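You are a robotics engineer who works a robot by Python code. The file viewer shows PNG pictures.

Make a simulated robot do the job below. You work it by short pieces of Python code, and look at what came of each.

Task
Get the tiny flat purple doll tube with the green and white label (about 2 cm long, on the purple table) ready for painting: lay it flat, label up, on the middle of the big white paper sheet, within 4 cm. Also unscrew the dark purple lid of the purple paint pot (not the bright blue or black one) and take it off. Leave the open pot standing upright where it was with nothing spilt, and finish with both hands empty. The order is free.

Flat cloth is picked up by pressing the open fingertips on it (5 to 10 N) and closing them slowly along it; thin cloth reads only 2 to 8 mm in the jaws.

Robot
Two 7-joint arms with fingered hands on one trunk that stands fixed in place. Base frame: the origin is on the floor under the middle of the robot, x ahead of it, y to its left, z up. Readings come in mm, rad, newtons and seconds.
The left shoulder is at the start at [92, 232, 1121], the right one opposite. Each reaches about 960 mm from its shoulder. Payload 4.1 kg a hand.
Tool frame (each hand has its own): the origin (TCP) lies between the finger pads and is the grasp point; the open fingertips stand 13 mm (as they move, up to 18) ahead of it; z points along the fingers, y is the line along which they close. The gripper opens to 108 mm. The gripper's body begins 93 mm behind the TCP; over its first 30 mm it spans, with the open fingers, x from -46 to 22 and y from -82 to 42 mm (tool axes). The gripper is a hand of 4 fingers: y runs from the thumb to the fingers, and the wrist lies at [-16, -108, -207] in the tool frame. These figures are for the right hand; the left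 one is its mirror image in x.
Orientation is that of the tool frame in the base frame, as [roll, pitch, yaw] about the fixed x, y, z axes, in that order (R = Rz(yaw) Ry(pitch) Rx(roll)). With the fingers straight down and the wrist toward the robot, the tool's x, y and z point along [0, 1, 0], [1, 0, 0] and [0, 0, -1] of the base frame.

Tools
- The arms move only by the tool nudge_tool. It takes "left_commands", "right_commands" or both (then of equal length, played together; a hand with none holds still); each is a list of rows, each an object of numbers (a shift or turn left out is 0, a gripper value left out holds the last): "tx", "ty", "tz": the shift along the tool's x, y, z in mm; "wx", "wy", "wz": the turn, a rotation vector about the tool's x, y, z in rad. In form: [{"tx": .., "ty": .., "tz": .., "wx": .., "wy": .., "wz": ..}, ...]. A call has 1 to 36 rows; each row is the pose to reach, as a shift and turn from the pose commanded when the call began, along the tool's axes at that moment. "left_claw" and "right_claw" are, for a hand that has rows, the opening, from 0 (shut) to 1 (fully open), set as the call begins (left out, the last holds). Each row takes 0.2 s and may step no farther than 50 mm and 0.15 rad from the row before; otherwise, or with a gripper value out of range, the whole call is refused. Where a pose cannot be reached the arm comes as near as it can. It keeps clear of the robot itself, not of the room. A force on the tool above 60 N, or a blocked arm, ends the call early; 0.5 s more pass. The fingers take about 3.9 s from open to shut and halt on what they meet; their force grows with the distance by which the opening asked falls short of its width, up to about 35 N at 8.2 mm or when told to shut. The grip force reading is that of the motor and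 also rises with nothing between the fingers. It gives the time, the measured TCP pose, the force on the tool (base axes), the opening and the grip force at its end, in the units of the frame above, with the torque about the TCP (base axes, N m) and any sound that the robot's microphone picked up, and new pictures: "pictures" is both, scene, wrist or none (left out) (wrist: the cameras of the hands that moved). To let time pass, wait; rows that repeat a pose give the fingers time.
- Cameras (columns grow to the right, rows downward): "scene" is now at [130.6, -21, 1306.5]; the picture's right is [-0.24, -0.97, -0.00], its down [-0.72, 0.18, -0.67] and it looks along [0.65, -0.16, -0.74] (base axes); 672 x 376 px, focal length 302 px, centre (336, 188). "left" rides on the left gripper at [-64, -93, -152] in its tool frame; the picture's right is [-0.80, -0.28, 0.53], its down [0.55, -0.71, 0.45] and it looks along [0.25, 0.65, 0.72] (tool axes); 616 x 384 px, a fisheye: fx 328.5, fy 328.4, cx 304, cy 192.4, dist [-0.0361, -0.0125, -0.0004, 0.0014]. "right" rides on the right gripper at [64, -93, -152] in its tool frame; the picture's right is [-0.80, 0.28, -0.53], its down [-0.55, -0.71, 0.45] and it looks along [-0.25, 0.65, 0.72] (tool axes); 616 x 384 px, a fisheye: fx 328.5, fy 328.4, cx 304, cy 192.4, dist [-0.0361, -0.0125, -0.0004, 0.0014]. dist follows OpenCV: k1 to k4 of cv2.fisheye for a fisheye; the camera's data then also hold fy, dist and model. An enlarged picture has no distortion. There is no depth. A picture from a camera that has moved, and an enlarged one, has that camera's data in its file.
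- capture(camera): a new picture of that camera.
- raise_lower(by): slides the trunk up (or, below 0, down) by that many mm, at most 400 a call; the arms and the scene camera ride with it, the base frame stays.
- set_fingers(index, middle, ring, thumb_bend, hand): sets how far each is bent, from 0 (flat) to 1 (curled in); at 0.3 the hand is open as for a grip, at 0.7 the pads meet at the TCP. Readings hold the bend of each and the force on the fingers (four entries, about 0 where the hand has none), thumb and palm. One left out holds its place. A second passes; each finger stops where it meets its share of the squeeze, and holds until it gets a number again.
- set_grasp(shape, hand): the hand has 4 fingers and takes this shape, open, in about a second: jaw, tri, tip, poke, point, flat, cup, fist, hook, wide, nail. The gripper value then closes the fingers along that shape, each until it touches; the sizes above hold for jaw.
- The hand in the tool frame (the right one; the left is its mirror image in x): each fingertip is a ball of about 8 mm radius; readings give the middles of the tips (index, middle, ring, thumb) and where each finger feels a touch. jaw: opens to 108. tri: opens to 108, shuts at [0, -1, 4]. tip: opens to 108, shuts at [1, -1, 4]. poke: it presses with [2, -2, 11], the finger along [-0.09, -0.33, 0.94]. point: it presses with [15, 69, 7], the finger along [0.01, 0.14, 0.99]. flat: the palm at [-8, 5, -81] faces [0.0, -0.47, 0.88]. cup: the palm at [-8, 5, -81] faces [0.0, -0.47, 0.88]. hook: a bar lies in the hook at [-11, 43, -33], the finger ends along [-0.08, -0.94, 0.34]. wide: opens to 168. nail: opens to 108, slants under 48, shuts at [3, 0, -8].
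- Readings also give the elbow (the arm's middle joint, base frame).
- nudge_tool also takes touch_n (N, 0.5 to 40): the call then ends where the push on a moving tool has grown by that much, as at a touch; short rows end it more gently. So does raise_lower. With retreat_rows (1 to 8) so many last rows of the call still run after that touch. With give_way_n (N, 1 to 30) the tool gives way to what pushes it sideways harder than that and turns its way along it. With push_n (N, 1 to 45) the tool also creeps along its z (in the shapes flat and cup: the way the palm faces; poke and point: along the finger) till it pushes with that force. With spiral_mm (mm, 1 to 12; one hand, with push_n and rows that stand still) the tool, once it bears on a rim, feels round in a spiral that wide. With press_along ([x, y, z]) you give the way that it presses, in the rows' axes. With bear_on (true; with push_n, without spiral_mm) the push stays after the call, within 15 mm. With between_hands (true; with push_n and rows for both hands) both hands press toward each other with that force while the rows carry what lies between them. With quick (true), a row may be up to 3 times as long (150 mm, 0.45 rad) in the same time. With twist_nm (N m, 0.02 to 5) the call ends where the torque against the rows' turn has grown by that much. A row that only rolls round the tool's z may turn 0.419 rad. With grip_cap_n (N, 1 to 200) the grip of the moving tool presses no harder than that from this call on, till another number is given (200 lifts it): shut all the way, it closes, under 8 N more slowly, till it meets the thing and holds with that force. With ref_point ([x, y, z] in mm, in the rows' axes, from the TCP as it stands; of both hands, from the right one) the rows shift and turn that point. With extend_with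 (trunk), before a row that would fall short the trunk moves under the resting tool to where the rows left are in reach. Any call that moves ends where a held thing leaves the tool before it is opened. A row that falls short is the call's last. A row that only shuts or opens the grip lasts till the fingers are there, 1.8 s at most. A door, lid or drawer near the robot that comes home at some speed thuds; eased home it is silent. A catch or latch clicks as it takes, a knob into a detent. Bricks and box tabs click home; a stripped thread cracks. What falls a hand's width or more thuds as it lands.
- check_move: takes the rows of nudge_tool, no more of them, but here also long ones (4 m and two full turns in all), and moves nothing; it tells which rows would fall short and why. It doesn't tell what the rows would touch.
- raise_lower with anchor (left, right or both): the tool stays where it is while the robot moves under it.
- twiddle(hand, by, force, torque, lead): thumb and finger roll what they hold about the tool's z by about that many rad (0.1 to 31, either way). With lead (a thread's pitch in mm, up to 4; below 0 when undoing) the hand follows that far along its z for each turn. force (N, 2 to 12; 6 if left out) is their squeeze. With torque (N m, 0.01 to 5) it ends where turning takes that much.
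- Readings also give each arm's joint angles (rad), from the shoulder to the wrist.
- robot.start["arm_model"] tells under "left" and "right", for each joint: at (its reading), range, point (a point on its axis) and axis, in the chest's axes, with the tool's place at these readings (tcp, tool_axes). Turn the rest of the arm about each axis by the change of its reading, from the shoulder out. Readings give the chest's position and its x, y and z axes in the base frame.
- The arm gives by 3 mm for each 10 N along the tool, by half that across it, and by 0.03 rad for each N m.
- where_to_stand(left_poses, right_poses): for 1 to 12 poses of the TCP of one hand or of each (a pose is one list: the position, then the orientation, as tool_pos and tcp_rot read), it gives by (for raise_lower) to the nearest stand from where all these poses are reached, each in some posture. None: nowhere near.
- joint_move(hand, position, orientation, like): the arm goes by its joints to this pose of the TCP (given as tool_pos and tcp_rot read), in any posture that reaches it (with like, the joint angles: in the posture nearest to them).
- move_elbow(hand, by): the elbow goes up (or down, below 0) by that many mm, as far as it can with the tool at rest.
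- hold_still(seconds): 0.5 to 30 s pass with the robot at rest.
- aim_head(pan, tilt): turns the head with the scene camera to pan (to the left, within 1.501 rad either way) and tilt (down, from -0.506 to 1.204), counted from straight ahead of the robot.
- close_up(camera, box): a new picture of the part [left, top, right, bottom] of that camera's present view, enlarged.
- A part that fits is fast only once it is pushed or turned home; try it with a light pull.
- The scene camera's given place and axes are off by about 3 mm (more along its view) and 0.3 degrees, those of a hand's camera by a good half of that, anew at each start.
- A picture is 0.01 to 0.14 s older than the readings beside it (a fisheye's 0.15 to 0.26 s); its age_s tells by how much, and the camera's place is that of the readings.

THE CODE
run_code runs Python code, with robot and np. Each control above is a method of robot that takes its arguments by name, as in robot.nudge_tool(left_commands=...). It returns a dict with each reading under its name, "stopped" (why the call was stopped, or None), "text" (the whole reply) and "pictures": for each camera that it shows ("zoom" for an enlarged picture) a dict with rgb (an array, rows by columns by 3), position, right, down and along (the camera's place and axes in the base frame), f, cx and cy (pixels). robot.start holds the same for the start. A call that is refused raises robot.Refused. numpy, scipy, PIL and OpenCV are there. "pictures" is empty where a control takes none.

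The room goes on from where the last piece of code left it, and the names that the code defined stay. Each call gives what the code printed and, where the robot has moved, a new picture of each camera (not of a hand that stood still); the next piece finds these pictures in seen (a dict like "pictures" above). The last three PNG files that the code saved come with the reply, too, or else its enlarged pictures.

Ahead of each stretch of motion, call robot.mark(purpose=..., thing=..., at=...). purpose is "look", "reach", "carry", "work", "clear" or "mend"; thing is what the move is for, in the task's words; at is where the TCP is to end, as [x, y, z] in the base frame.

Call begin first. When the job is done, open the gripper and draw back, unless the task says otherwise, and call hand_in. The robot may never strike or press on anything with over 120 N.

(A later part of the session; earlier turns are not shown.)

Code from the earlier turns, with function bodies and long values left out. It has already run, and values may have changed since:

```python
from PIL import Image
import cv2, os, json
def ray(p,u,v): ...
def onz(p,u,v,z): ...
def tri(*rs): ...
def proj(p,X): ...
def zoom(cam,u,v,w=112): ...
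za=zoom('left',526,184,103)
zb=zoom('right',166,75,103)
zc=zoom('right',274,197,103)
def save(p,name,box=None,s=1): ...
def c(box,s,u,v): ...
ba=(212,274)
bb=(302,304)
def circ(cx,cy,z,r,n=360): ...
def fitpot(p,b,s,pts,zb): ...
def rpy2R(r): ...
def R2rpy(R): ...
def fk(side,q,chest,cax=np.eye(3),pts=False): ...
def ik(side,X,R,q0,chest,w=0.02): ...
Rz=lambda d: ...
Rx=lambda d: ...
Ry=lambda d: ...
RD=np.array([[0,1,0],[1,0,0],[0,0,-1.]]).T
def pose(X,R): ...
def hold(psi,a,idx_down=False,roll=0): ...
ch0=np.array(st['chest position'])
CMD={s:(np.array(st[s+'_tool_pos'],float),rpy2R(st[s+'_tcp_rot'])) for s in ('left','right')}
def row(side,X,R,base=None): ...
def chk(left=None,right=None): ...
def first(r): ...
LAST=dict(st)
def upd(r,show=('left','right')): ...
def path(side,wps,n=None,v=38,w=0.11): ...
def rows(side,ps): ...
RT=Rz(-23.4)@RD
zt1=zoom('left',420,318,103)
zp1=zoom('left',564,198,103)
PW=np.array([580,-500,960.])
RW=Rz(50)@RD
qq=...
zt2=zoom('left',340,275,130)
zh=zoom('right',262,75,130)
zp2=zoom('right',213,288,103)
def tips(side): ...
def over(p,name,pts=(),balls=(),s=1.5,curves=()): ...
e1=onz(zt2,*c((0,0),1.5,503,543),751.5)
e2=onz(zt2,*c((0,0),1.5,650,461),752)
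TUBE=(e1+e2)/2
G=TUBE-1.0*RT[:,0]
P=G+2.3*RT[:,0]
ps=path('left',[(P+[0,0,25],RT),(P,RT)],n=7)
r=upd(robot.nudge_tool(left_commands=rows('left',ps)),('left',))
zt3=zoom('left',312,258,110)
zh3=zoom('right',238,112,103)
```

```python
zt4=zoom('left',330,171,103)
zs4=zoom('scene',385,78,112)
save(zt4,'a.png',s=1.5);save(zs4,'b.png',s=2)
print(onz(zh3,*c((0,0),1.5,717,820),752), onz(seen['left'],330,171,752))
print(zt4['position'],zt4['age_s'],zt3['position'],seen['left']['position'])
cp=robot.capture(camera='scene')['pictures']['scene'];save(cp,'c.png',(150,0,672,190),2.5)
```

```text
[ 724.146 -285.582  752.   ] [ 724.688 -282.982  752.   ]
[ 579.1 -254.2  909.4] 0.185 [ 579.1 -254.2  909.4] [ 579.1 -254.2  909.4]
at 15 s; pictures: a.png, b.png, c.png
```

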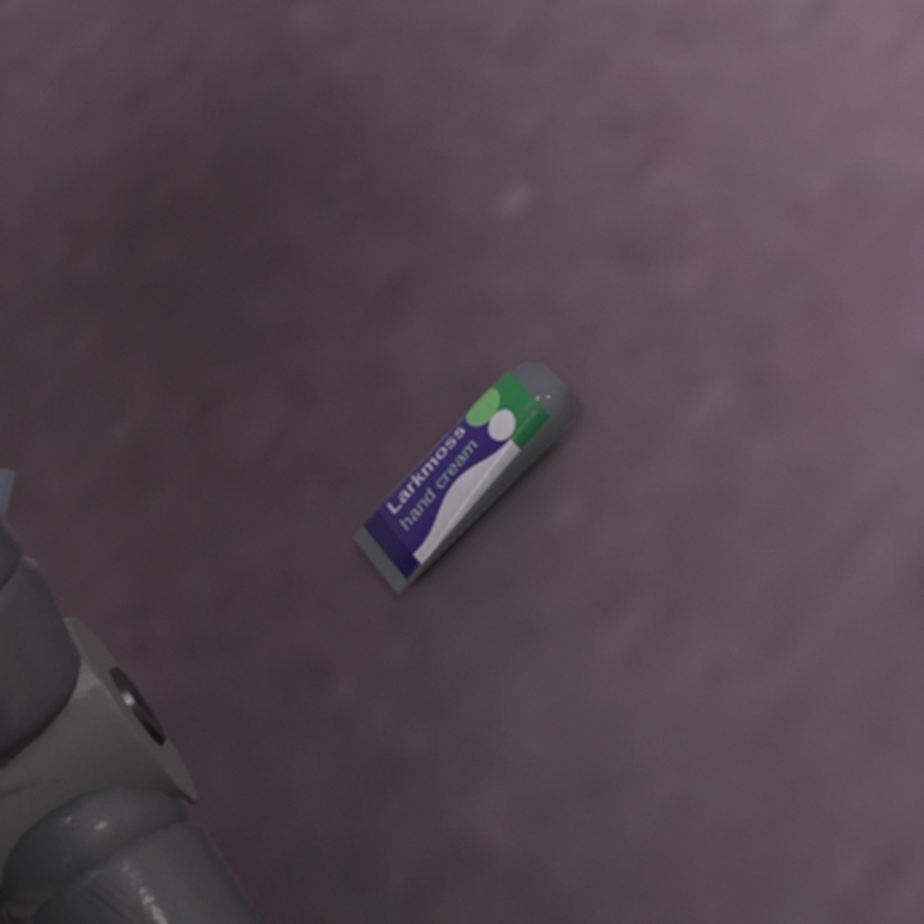

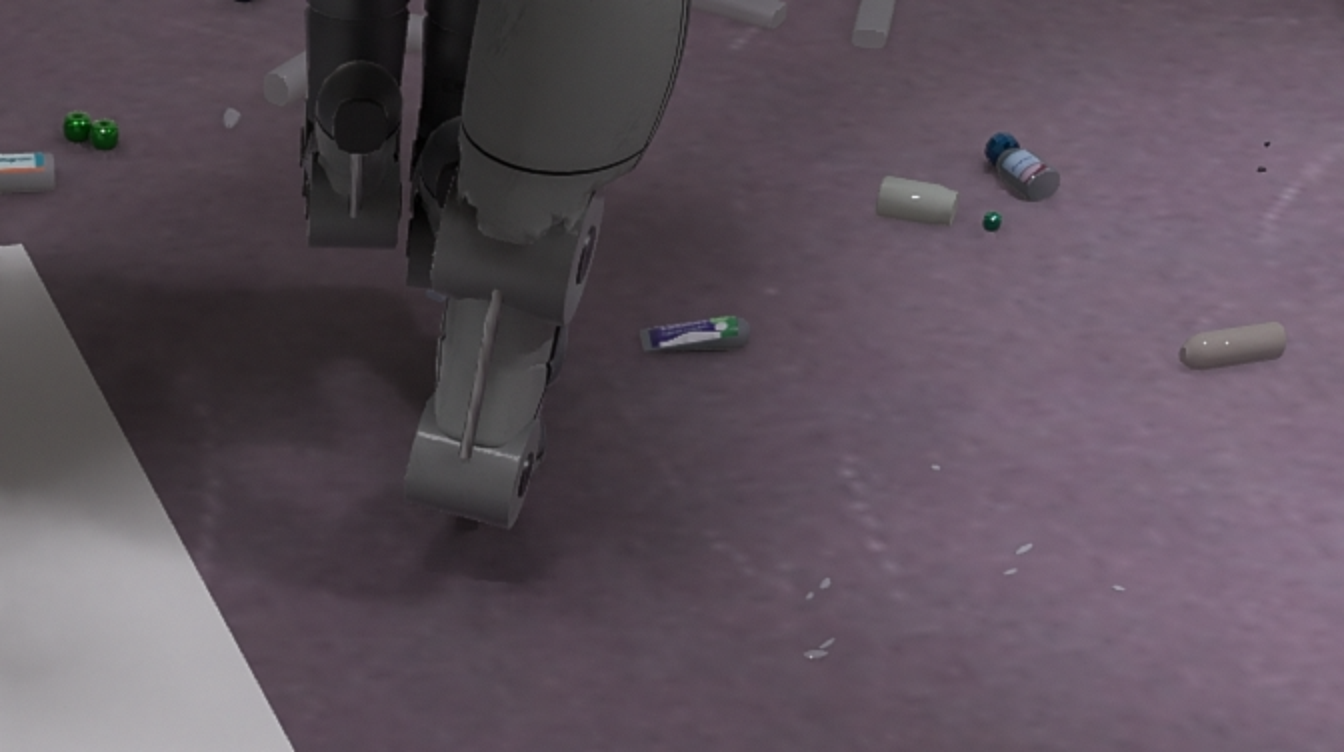

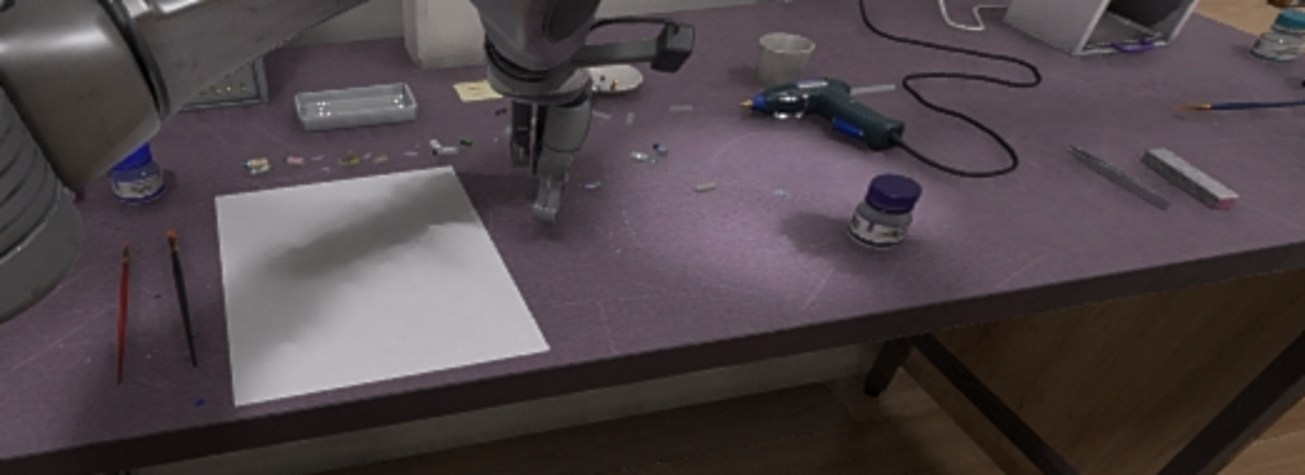

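```python
cc=lambda u,v:c((0,0),1.5,u,v)
print('dot',tri(ray(zt4,*cc(502,425)),ray(zh3,*cc(718,833))))
pp=[onz(zt4,*cc(*q),z) for q,z in (((352,536),751),((399,593),751),((507,372),754),((549,416),754),((502,425),754.5),((555,392),752.5))]
print(np.array(pp))
e1=(pp[0]+pp[1])/2;e2=pp[5];print(e1,e2,np.linalg.norm(e1-e2),np.degrees(np.arctan2(*(e1-e2)[[1,0]])))
f1=onz(zh3,*cc(713,780),751);f2=onz(zh3,*cc(721,858),752.5);print(f1,f2,np.degrees(np.arctan2(*(f1-f2)[[1,0]])))
TUBE=(e1+e2)/2;hd=np.degrees(np.arctan2(*(f1-f2)[[1,0]]))
for tl in (0,5,10,15,20,25):
    R_=Rz(hd-90)@RD@Ry(-tl)
    P=TUBE+2.3*R_[:,0];P[2]=752
    print(tl,R_[:,2],first(chk(left=[(P+[0,0,15],R_),(P,R_)]))[:200])
print('right',first(chk(right=[(np.array([724,-284,752.]),Rz(hd-90)@RD)])))
```

```text
dot (array([ 724.29 , -287.917,  751.444]), [0.32039947109975886, 0.32039947109999645])
[[ 730.282 -274.746  751.   ]
 [ 722.84  -273.077  751.   ]
 [ 725.28  -291.033  754.   ]
 [ 719.233 -289.669  754.   ]
 [ 721.9   -287.25   754.5  ]
 [ 721.59  -291.812  752.5  ]]
[ 726.561 -273.911  751.   ] [ 721.59  -291.812  752.5  ] 18.63911735782966 74.48186561852884
[ 726.605 -275.831  751.   ] [ 722.203 -294.361  752.5  ] 76.63689493860237
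0 [ 0.  0. -1.] left hand would fall short: row 1, 2 (row 1: the arm would meet the robot's body; short by 9.0 mm and 0.035 rad; no clear posture reaches the last pose from here; it does with the tool turned by [-0.0
5 [-0.02  -0.085 -0.996] every row is in reach
10 [-0.04  -0.169 -0.985] every row is in reach
15 [-0.06  -0.252 -0.966] every row is in reach
20 [-0.079 -0.333 -0.94 ] every row is in reach
25 [-0.098 -0.411 -0.906] every row is in reach
right right hand would fall short: row 1 (row 1: joint 6, 7 at its end (1 is at the shoulder); short by 118.0 mm and 0.401 rad; the last pose is in reach with the trunk moved by -100.0 mm; with extend_with the robot looks for a place from which the rows are in reach)
at 15 s; pictures: scene
```

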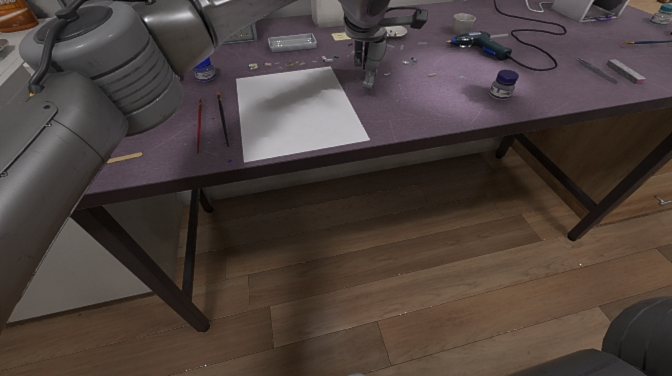

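```python
RT=Rz(75.5-90)@RD@Ry(-7)
ax=Rz(75.5-90)@RD[:,0]
G=np.array([724.0,-283.2,752])-0.7*ax
mid=np.array([-2.3,0,-8.0])          # between the tips when nearly shut
Pc=G+[0,0,6]-RT@mid                  # tips standing on the table
P=Pc-RT[:,2]*6.5
print(Pc,P)
robot.mark(purpose='mend',thing='purple doll tube',at=list(P))
P0=CMD['left'][0]
ps=path('left',[(P0*0.85+P*0.15+[0,0,11],CMD['left'][1]),(P-RT[:,2]*12+(P0-P)*0.05,RT),(P,RT)],n=8)
print(first(chk(left=ps)))
r=upd(robot.nudge_tool(left_commands=rows('left',ps)),('left',))
zt3=zoom('left',312,258,110)
u=proj(seen.get('right',None) or robot.capture(camera='right')['pictures']['right'],G)[0];zh3=zoom('right',u[0],u[1],103)
print(tips('left'))
over(zt3,'a.png',[G],tips('left')[[0,3]]);over(zh3,'b.png',[G])
```

```text
[ 724.152 -282.611  749.779] [ 724.351 -281.845  756.231]
every row is in reach
t: 17.2
left_tool_pos: [725.5, -281.0, 755.1]
left_tcp_rot: [-3.137, 0.118, 1.32]
left_contact_force: [-0.9, -0.7, -0.6]
left_torque: [0.01, 0.04, -0.02]
left_width: 18.2
left_gripper_force: 0.2
left_shape: nail
left_bend: [0.71, 0.93, 0.95, 0.3]
left_finger forces: [0.0, 0.0, 0.1, 0.1, 0.0, 0.1]
left_fingertips: [[-2.0, 18.5, -7.2], [9.1, -4.5, -51.0], [27.3, -6.7, -59.5], [-0.9, -18.4, -8.7]]
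left_joint angles: [1.775, -0.054, -1.059, 0.443, -1.97, 1.117, -2.463]
left_elbow: [430.9, 54.9, 939.7]
left joints allow a turn about the tool's z of: [0.349, 0.0]
trunk travel left (down, up): [-385.0, 555.0]
chest position: [3.0, -3.0, 879.3]
chest axes: [[1.0, 0.0, -0.0043], [0.0, 1.0, 0.0031], [0.0043, -0.0031, 1.0]]
head pan, tilt: [-0.246, 0.836]
[[ 743.168 -286.712  762.401]
 [ 725.101 -265.369  804.694]
 [ 727.742 -246.354  811.002]
 [ 707.749 -276.308  763.929]]
at 17 s; pictures: scene, left, a.png, b.png
```

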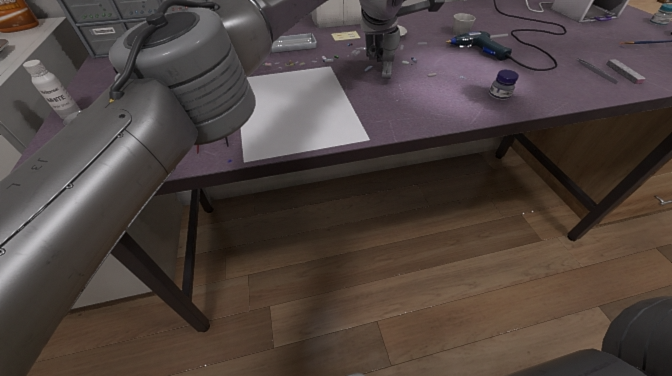

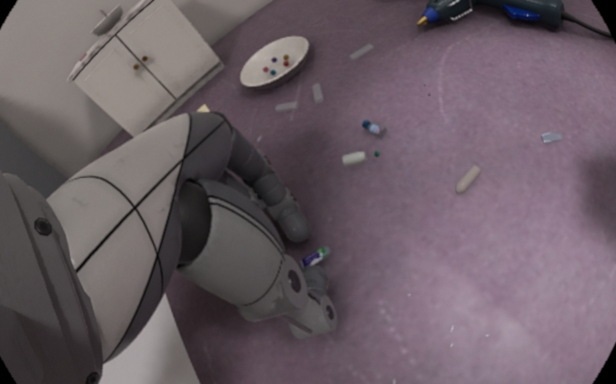

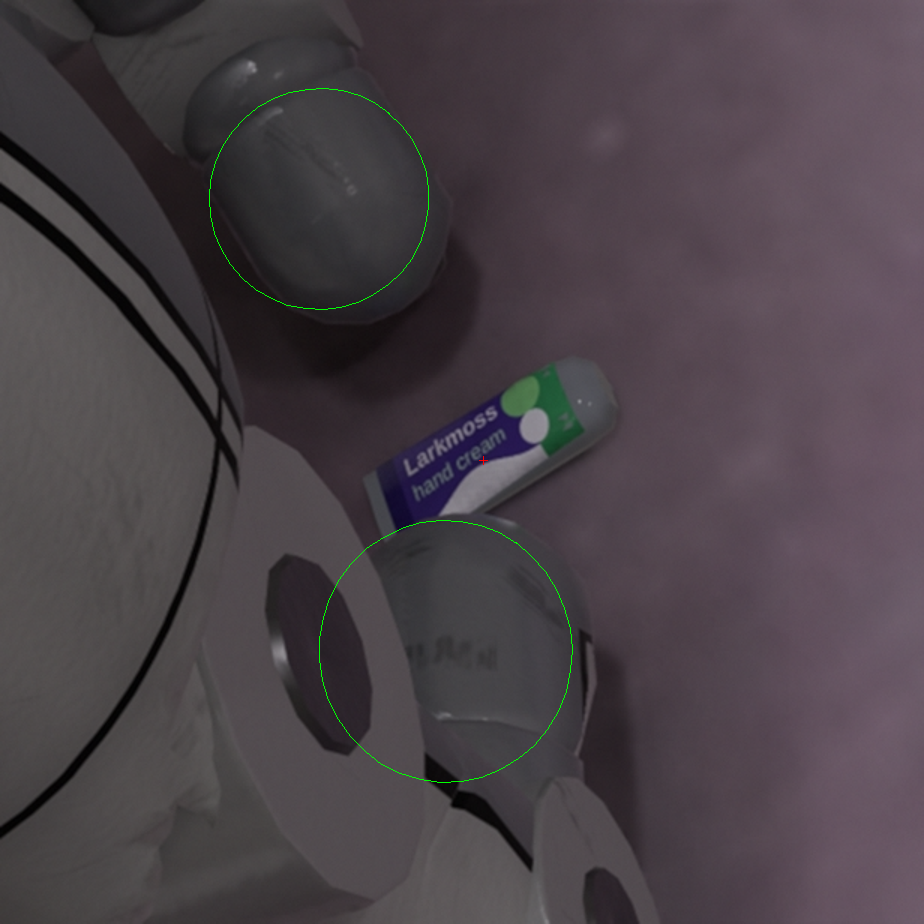

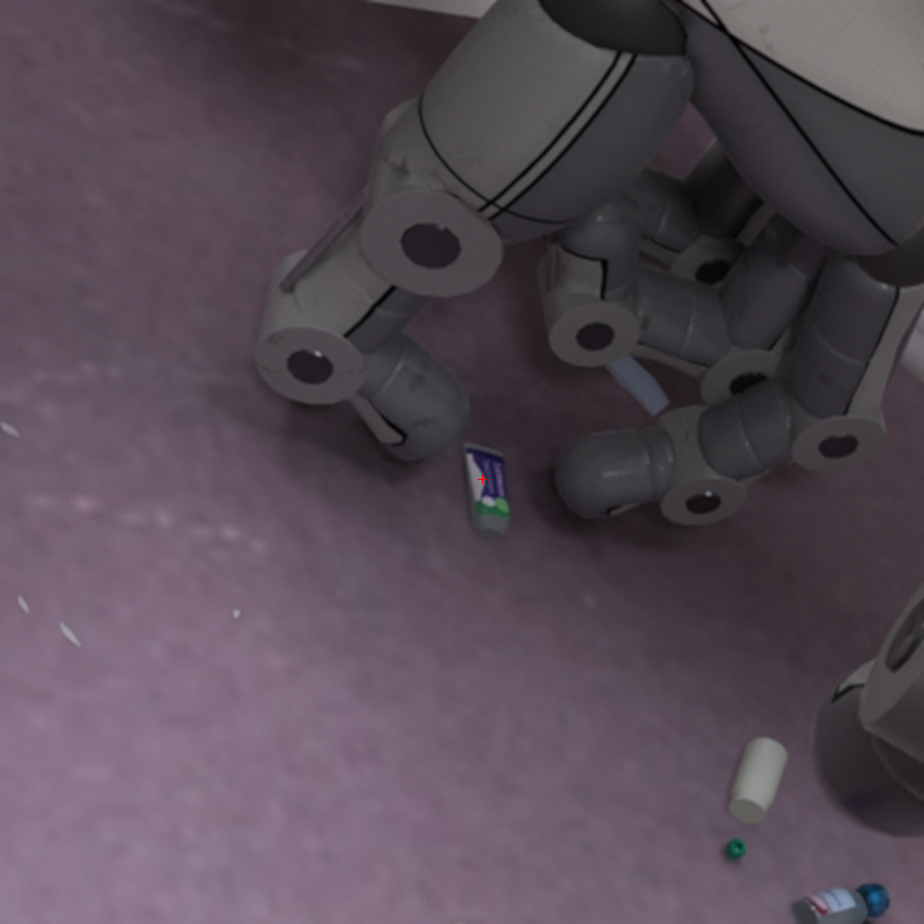

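```python
Pm,Rm=CMD['left']
Pcam=np.array(zt3['position'])-Rm@np.array([-64,-93,-152.])
print('by cam',Pcam,'tube in tool',Rm.T@(G-Pcam),Rm.T@(G-Pm))
g=Rm.T@(G-Pcam);tx=float(np.clip(g[0]+2.0,-1.5,1.5));ty=float(np.clip(g[1],-1.5,1.5));print(tx,ty)
robot.mark(purpose='reach',thing='purple doll tube',at=[724,-283,750])
r=upd(robot.nudge_tool(left_commands=[dict(tx=tx,ty=ty)]*5,push_n=3),('left',))
```

```text
by cam [ 724.633 -282.223  754.1  ] tube in tool [-1.543 -0.362  2.299] [-2.816 -0.893  3.46 ]
0.456591145935461 -0.3615558201372151
t: 18.5
left_tool_pos: [725.5, -280.9, 750.3]
left_tcp_rot: [-3.139, 0.118, 1.322]
left_contact_force: [0.0, 0.2, 3.6]
left_mean force: [0.38, -0.09, 0.66]
left_torque: [-0.03, -0.04, -0.02]
left_width: 18.7
left_gripper_force: 0.0
left_shape: nail
left_bend: [0.71, 0.93, 0.95, 0.3]
left_finger forces: [2.7, 0.0, 0.1, 0.1, 0.0, 0.0]
left_fingertips: [[-2.8, 17.6, -6.8], [9.1, -4.5, -51.0], [27.3, -6.7, -59.5], [-0.9, -18.4, -8.7]]
left_touch: [[-6.4, 13.5, 0.6], -, -, -]
left_joint angles: [1.766, -0.054, -1.065, 0.452, -1.974, 1.11, -2.456]
left_elbow: [430.5, 55.3, 932.6]
left joints allow a turn about the tool's z of: [0.349, 0.0]
trunk travel left (down, up): [-385.0, 555.0]
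chest position: [2.8, -2.9, 879.4]
chest axes: [[1.0, 0.0, -0.004], [0.0, 1.0, 0.0029], [0.004, -0.0029, 1.0]]
head pan, tilt: [-0.246, 0.836]
at 18 s; pictures: scene, left
```

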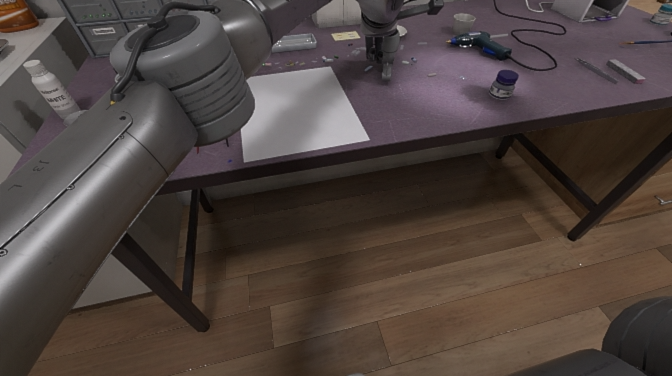

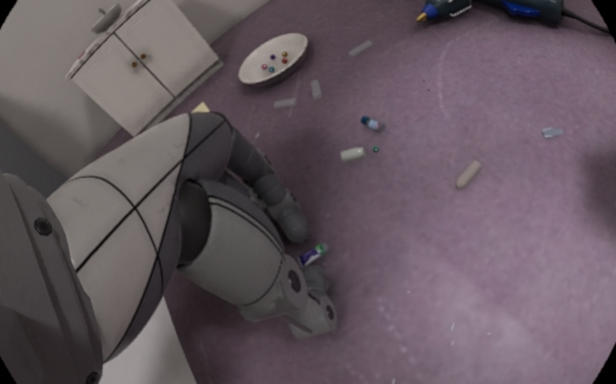

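```python
r=upd(robot.nudge_tool(left_commands=[dict()]*2,left_claw=0,grip_cap_n=5,push_n=3),('left',))
def lookat(cam,X,w=103):
    p=robot.capture(camera=cam)['pictures'][cam];u=proj(p,X)[0]
    H,W=p['rgb'].shape[:2];h=w*H/W
    return zoom(cam,float(np.clip(u[0],w/2,W-w/2)),float(np.clip(u[1],h/2,H-h/2)),w)
zt3=zoom('left',312,258,110);zh3=lookat('right',G)
over(zt3,'a.png',[G]);over(zh3,'b.png',[G])
```

```text
t: 20.2
left_tool_pos: [723.9, -282.4, 749.6]
left_tcp_rot: [-3.137, 0.118, 1.32]
left_contact_force: [-0.8, 0.3, 1.9]
left_mean force: [0.61, -0.05, 2.58]
left_torque: [0.0, -0.02, 0.04]
left_width: 0.0
left_gripper_force: 4.9
left_shape: nail
left_bend: [0.73, 0.96, 0.99, 0.28]
left_finger forces: [6.8, 0.1, 0.0, 0.0, 8.2, 0.0]
left_fingertips: [[-2.1, 7.9, -8.2], [8.7, -3.9, -56.9], [27.1, -6.9, -64.7], [-2.0, -6.7, -9.0]]
left_touch: [[-2.4, 3.6, -2.1], -, -, [-0.8, -1.8, -1.9]]
left_joint angles: [1.766, -0.054, -1.065, 0.452, -1.974, 1.112, -2.456]
left_elbow: [430.2, 55.1, 936.1]
left joints allow a turn about the tool's z of: [0.349, 0.0]
trunk travel left (down, up): [-385.0, 555.0]
chest position: [2.8, -2.9, 879.3]
chest axes: [[1.0, 0.0, -0.004], [0.0, 1.0, 0.003], [0.004, -0.003, 1.0]]
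head pan, tilt: [-0.246, 0.836]
at 20 s; pictures: scene, left, a.png, b.png
```

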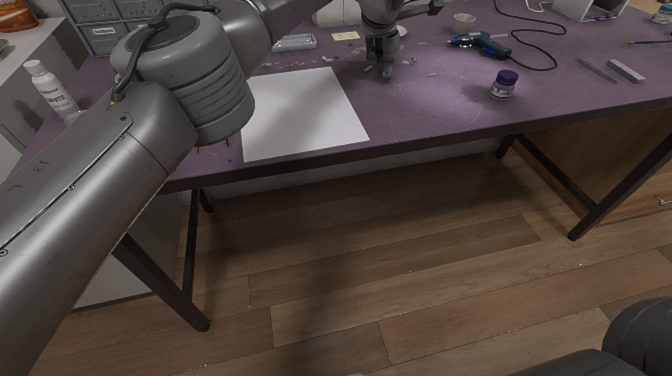

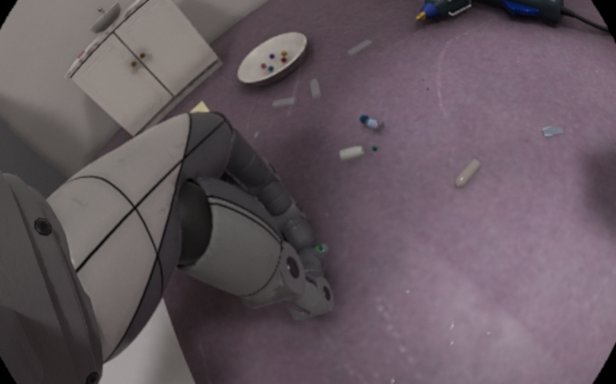

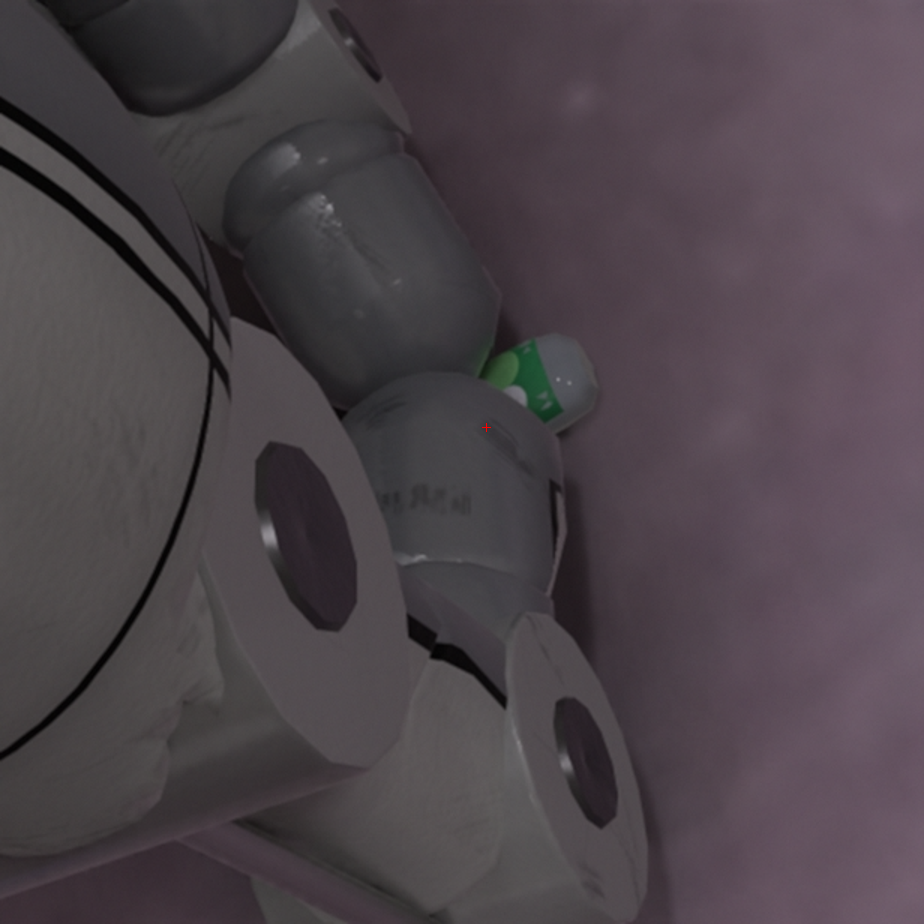

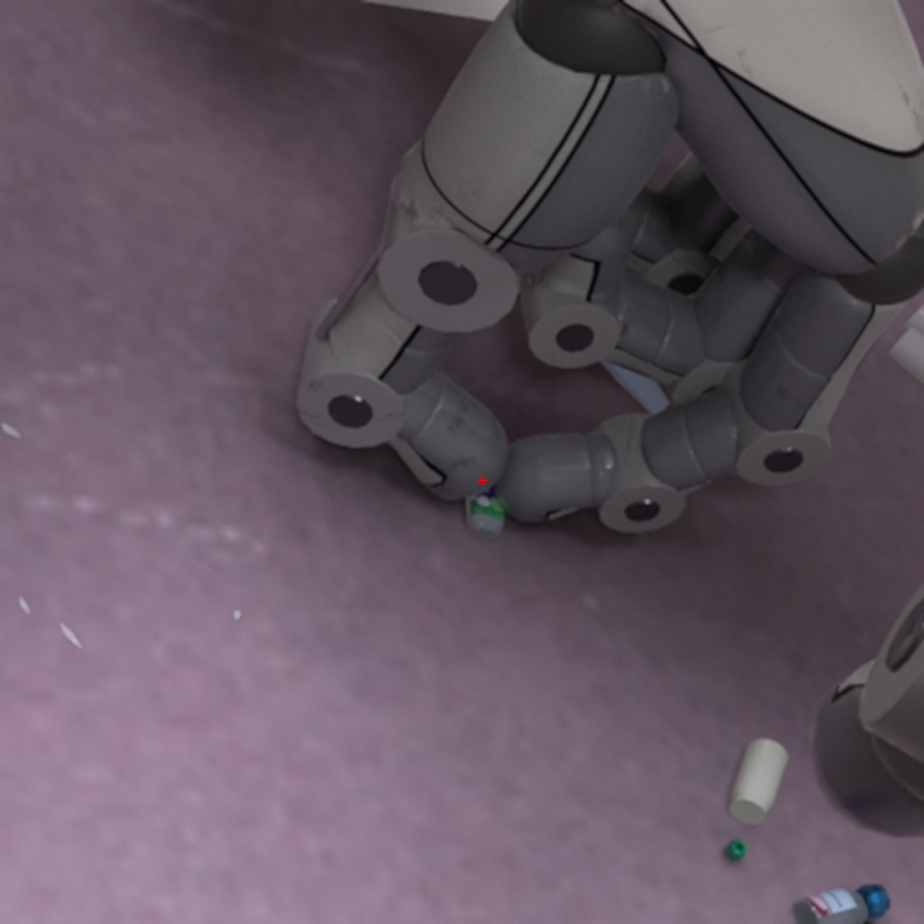

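```python
PG,RG=CMD['left']
robot.mark(purpose='carry',thing='purple doll tube',at=[653,-65,750])
r=upd(robot.nudge_tool(left_commands=rows('left',[(PG+[0,0,h],RG) for h in (6,14,22)])),('left',))
zt5=zoom('left',312,258,110);zh5=lookat('right',G+[0,0,10]);zs5=lookat('scene',G+[0,0,20],112)
over(zt5,'a.png');over(zh5,'b.png');over(zs5,'c.png')
```

```text
t: 22.0
left_tool_pos: [723.0, -280.1, 772.0]
left_tcp_rot: [-3.137, 0.118, 1.322]
left_contact_force: [-0.4, 0.2, -0.4]
left_torque: [0.02, 0.0, -0.01]
left_width: 0.0
left_gripper_force: 5.0
left_shape: nail
left_bend: [0.74, 0.99, 1.0, 0.28]
left_finger forces: [5.1, 0.1, 0.0, 0.1, 5.3, 0.0]
left_fingertips: [[-2.1, 7.9, -8.2], [9.1, -2.9, -60.9], [26.6, -5.1, -69.5], [-2.0, -6.7, -9.0]]
left_touch: [[-2.1, 4.1, -2.1], -, -, [-2.1, -1.4, -1.4]]
left_joint angles: [1.815, -0.035, -1.141, 0.447, -1.869, 1.115, -2.457]
left_elbow: [426.8, 58.9, 951.3]
left joints allow a turn about the tool's z of: [0.349, 0.0]
trunk travel left (down, up): [-385.0, 555.0]
chest position: [3.4, -2.4, 878.5]
chest axes: [[1.0, 0.0, -0.0044], [0.0, 1.0, 0.003], [0.0044, -0.003, 1.0]]
head pan, tilt: [-0.246, 0.836]
at 22 s; pictures: scene, left, a.png, b.png, c.png
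```

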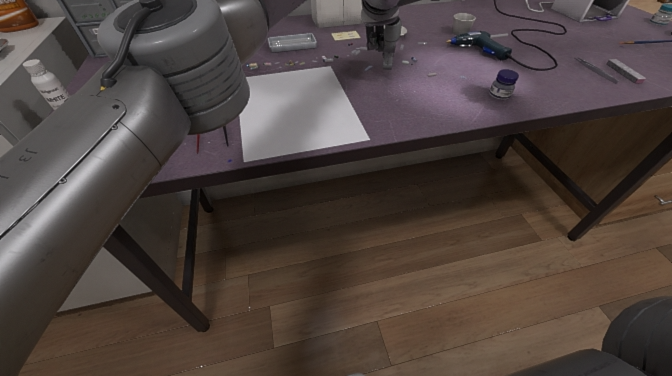

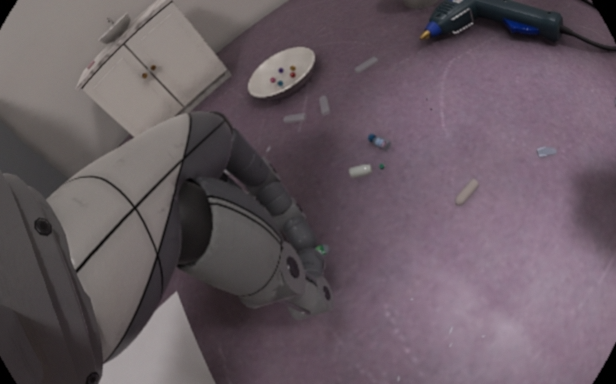

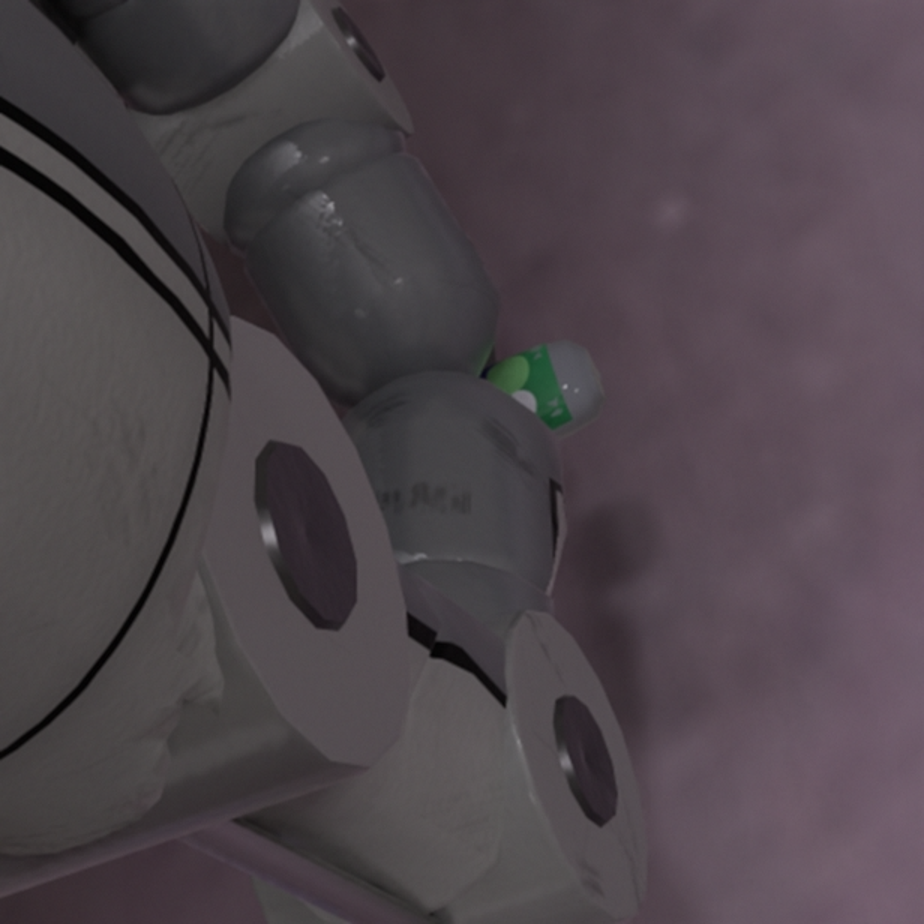

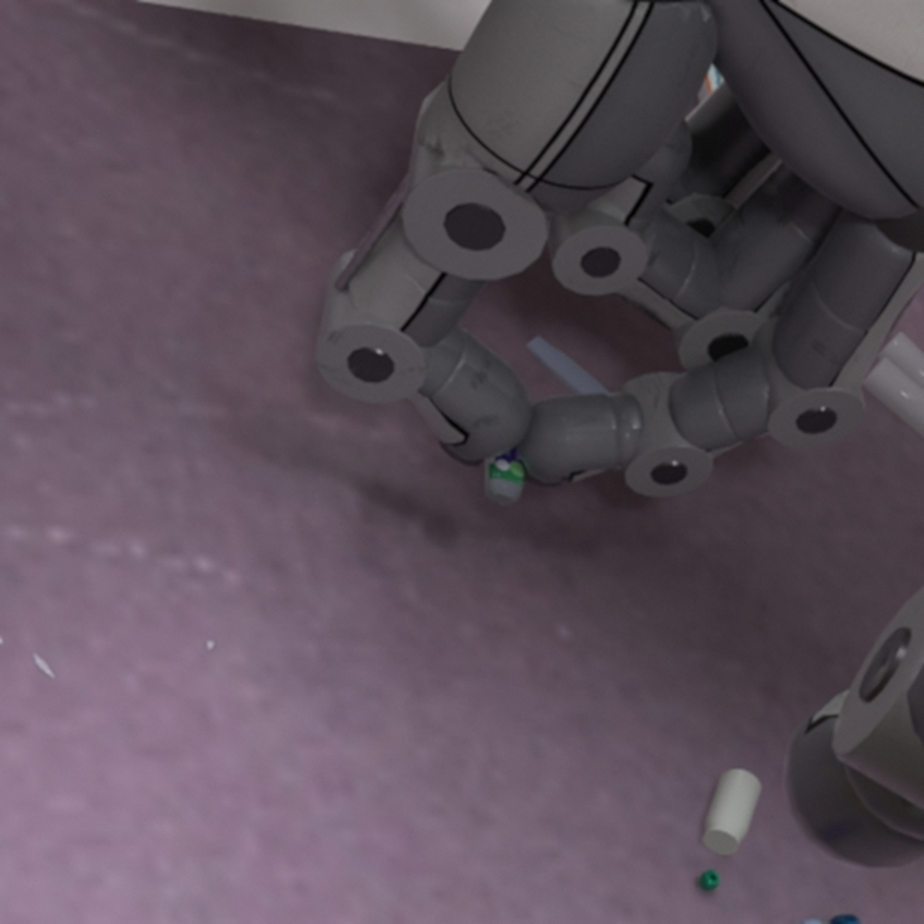

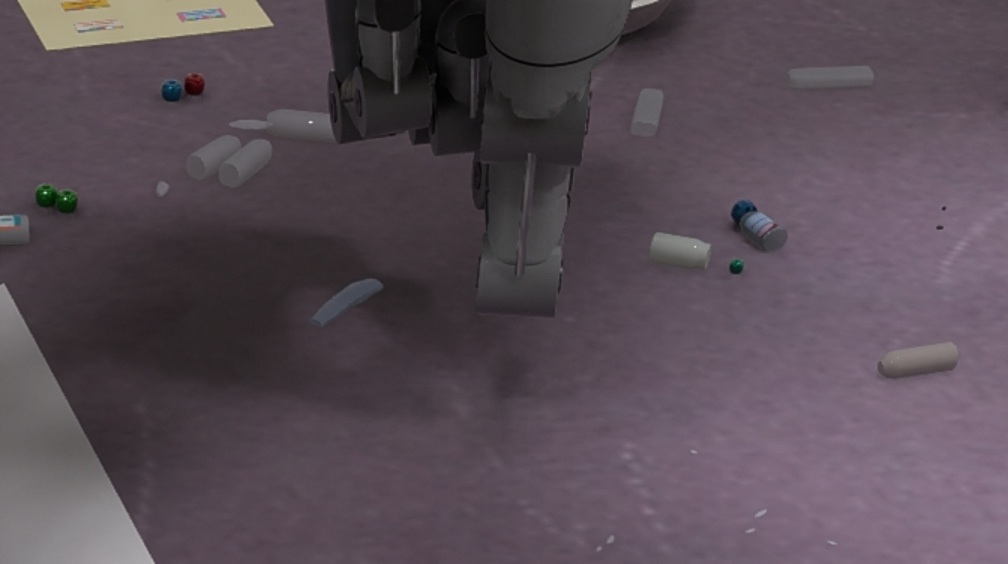

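```python
PC=np.array([653.5,-65.5,750.])
robot.mark(purpose='carry',thing='purple doll tube',at=list(PC))
P0=CMD['left'][0]
ps=path('left',[((P0+PC)/2*[1,1,0]+[0,0,780],RG),(PC+(P0-PC)*[.06,.06,0]+[0,0,20],RG),(PC+[0,0,6],RG)],n=14)
print(first(chk(left=ps)))
r=upd(robot.nudge_tool(left_commands=rows('left',ps)),('left',))
za_=zoom('left',312,258,110);over(za_,'c.png')
if not r['stopped'] and r['left_finger forces'][0]>2:
    P0,R0=CMD['left']
    r=upd(robot.nudge_tool(left_commands=rows('left',[(P0-[0,0,h],R0) for h in np.arange(1.5,9.1,0.9)]),touch_n=1.5),('left',))
zt6=zoom('left',312,258,110);zh6=lookat('right',PC)
over(zt6,'a.png');over(zh6,'b.png')
```

```text
every row is in reach
t: 25.9
left_tool_pos: [655.7, -66.0, 752.1]
left_tcp_rot: [-3.137, 0.118, 1.32]
left_contact_force: [-0.7, 0.1, 0.6]
left_torque: [0.01, -0.01, -0.01]
left_width: 0.0
left_gripper_force: 4.9
left_shape: nail
left_bend: [0.73, 0.99, 1.0, 0.28]
left_finger forces: [6.3, 0.0, 0.1, 0.0, 6.8, 0.0]
left_fingertips: [[-3.6, 7.6, -7.1], [9.1, -2.9, -60.9], [26.6, -5.1, -69.5], [-2.3, -6.7, -7.6]]
left_touch: [[-1.9, 4.8, -2.2], -, -, [-0.6, -2.1, -1.0]]
left_joint angles: [1.625, 0.642, -1.234, 1.503, -1.913, 1.197, -2.08]
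left_elbow: [462.9, 323.0, 959.5]
left joints allow a turn about the tool's z of: [0.524, -2.094]
trunk travel left (down, up): [-385.0, 555.0]
chest position: [3.6, -1.8, 878.8]
chest axes: [[1.0, 0.0, -0.0043], [0.0, 1.0, 0.002], [0.0043, -0.002, 1.0]]
head pan, tilt: [-0.246, 0.836]
t: 27.2
left_tool_pos: [655.0, -66.4, 750.4]
left_tcp_rot: [-3.137, 0.118, 1.32]
left_contact_force: [0.9, -0.3, 1.9]
left_torque: [-0.07, 0.01, 0.02]
left_width: 0.0
left_gripper_force: 4.7
left_shape: nail
left_bend: [0.73, 0.99, 1.0, 0.29]
left_finger forces: [6.4, 0.0, 0.1, 0.1, 6.6, 0.0]
left_fingertips: [[-3.6, 7.6, -7.1], [9.1, -2.9, -60.9], [26.6, -5.1, -69.5], [-1.8, -6.8, -9.0]]
left_touch: [[-2.3, 4.4, -2.1], -, -, [-0.6, -1.9, -1.5]]
left_joint angles: [1.621, 0.644, -1.234, 1.503, -1.915, 1.194, -2.079]
left_elbow: [462.6, 322.1, 958.3]
left joints allow a turn about the tool's z of: [0.524, -2.094]
trunk travel left (down, up): [-385.0, 555.0]
chest position: [3.4, -1.8, 878.9]
chest axes: [[1.0, 0.0, -0.0041], [0.0, 1.0, 0.0019], [0.0041, -0.0019, 1.0]]
head pan, tilt: [-0.246, 0.836]
stopped in row 4 (left hand): the force on the tool changed by as much as was asked; the commanded pose now lies on the row's line, as far along as the tool got
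at 27 s; pictures: scene, left, c.png, a.png, b.png
```

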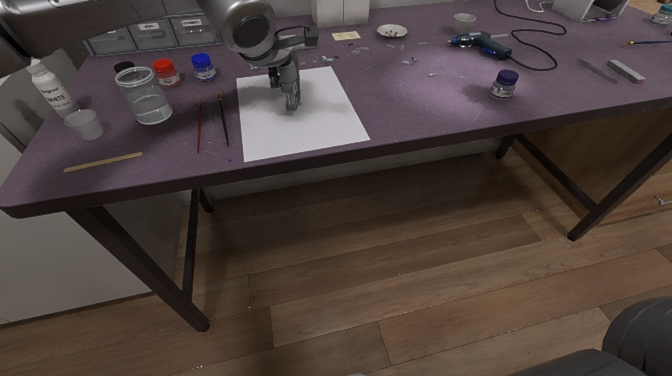

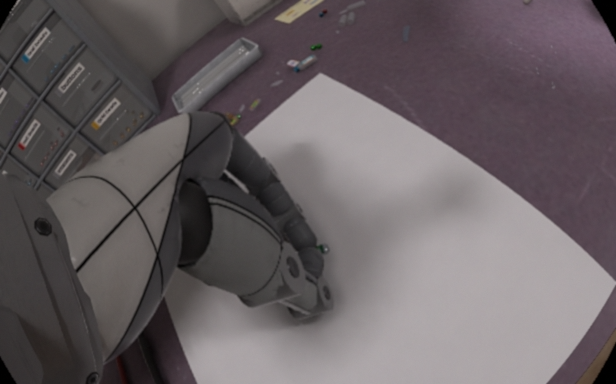

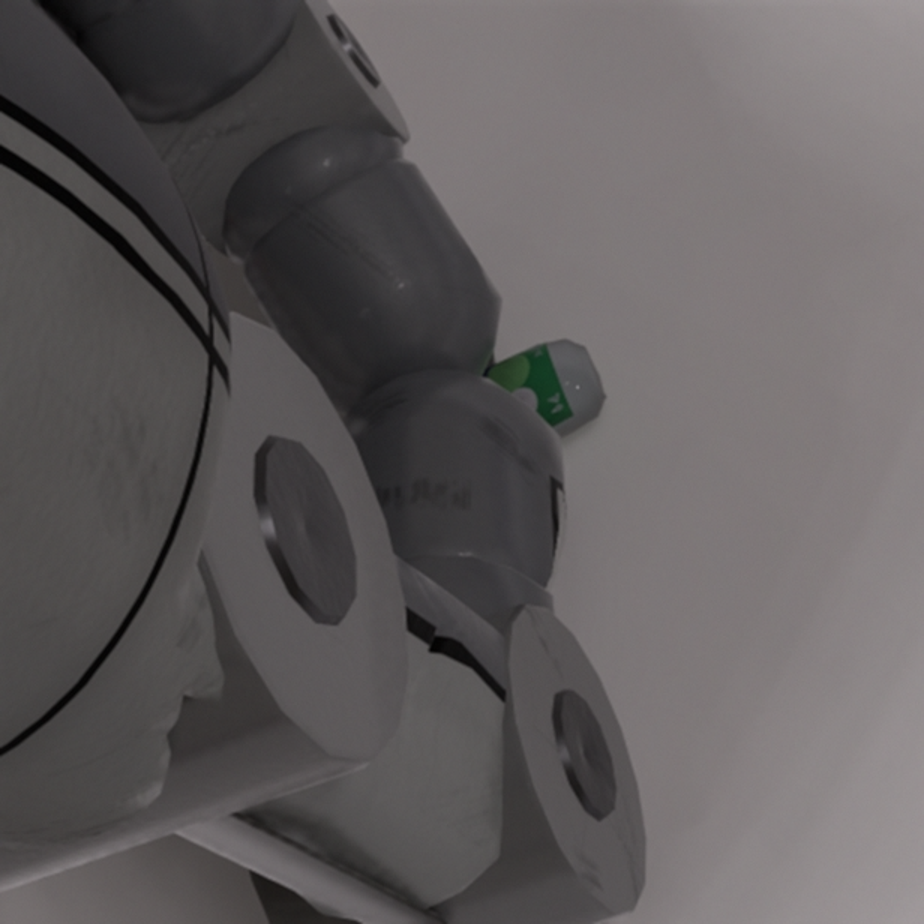

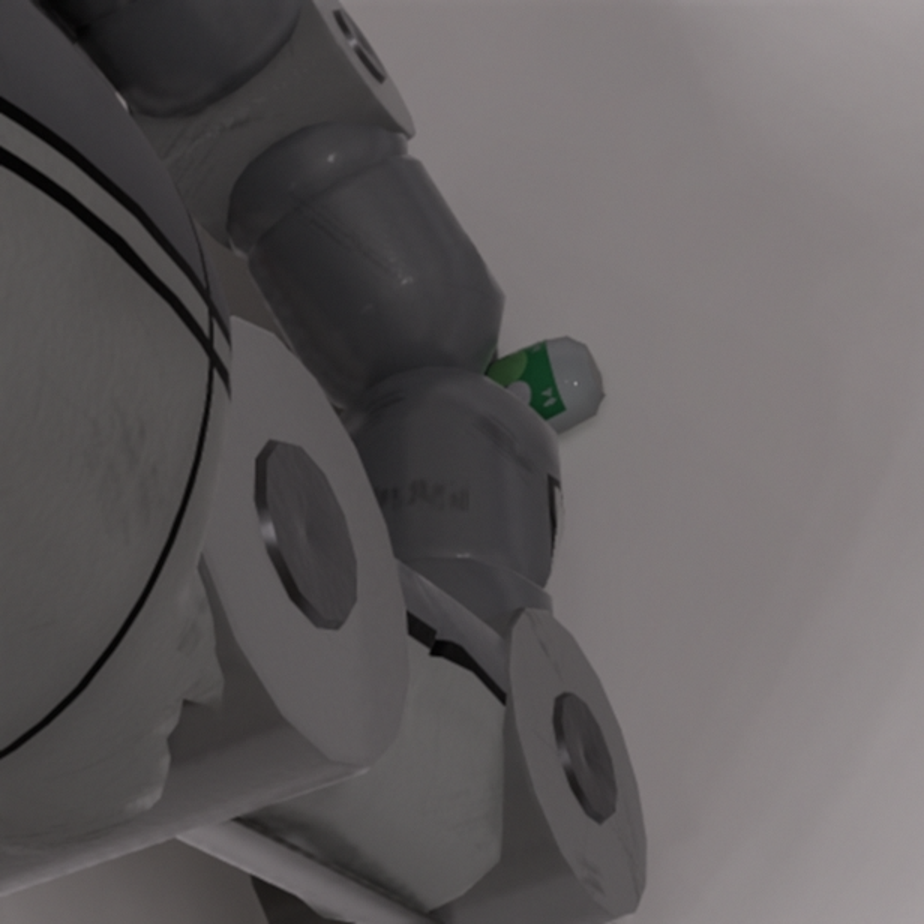

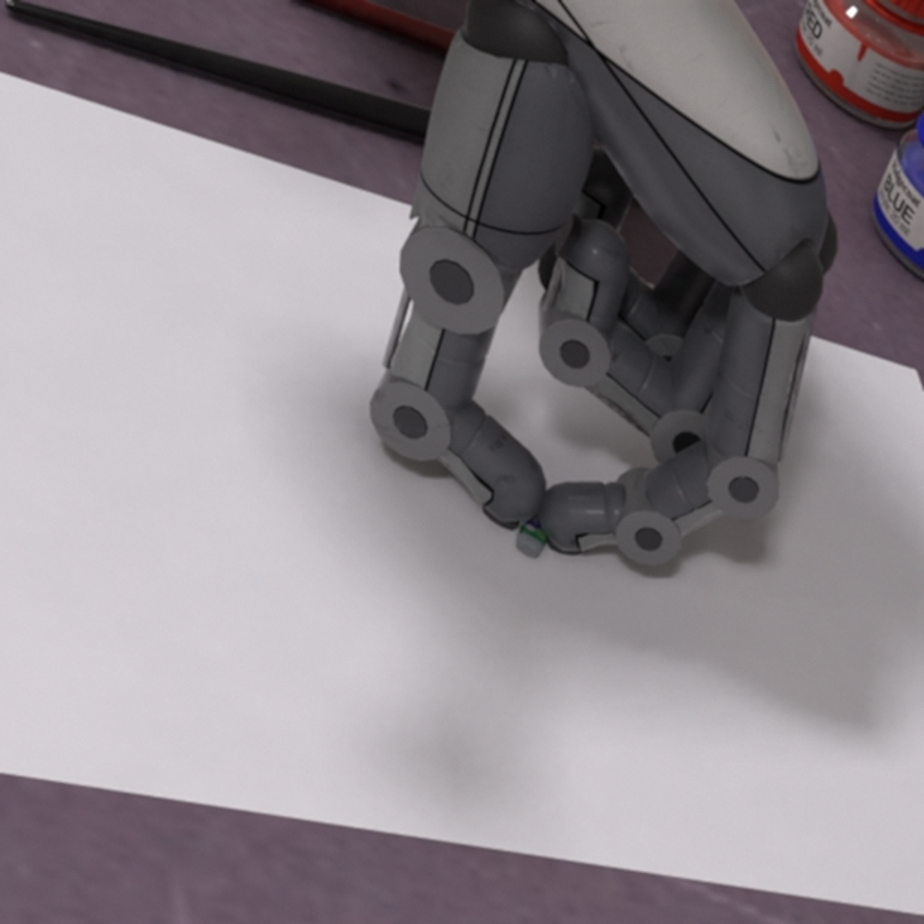

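```python
P0,R0=CMD['left']
robot.mark(purpose='clear',thing='purple doll tube',at=list(P0+[0,0,50]))
r=upd(robot.nudge_tool(left_commands=rows('left',[(P0+[0,0,h],R0) for h in (0.3,0.6,1,1.5,3,8,20,36,50)]),left_claw=18/108),('left',))
zt7=lookat('left',PC);zs7=lookat('scene',PC,200)
over(zt7,'a.png');over(zs7,'b.png',[PC])
```

```text
t: 30.5
left_tool_pos: [654.9, -65.5, 801.0]
left_tcp_rot: [-3.137, 0.118, 1.322]
left_contact_force: [0.8, 0.3, 1.0]
left_torque: [-0.01, -0.02, 0.02]
left_width: 18.2
left_gripper_force: 0.0
left_shape: nail
left_bend: [0.71, 0.93, 0.95, 0.29]
left_finger forces: [0.0, 0.0, 0.0, 0.1, 0.0, 0.0]
left_fingertips: [[-2.0, 16.8, -7.6], [8.3, -4.1, -51.5], [26.7, -6.6, -60.2], [-1.0, -16.7, -8.2]]
left_joint angles: [1.684, 0.658, -1.199, 1.47, -1.845, 1.246, -2.126]
left_elbow: [457.3, 317.8, 982.6]
left joints allow a turn about the tool's z of: [0.524, -1.92]
trunk travel left (down, up): [-385.0, 555.0]
chest position: [3.5, -1.8, 878.8]
chest axes: [[1.0, 0.0, -0.0042], [0.0, 1.0, 0.0019], [0.0042, -0.0019, 1.0]]
head pan, tilt: [-0.246, 0.836]
at 30 s; pictures: scene, left, a.png, b.png
```

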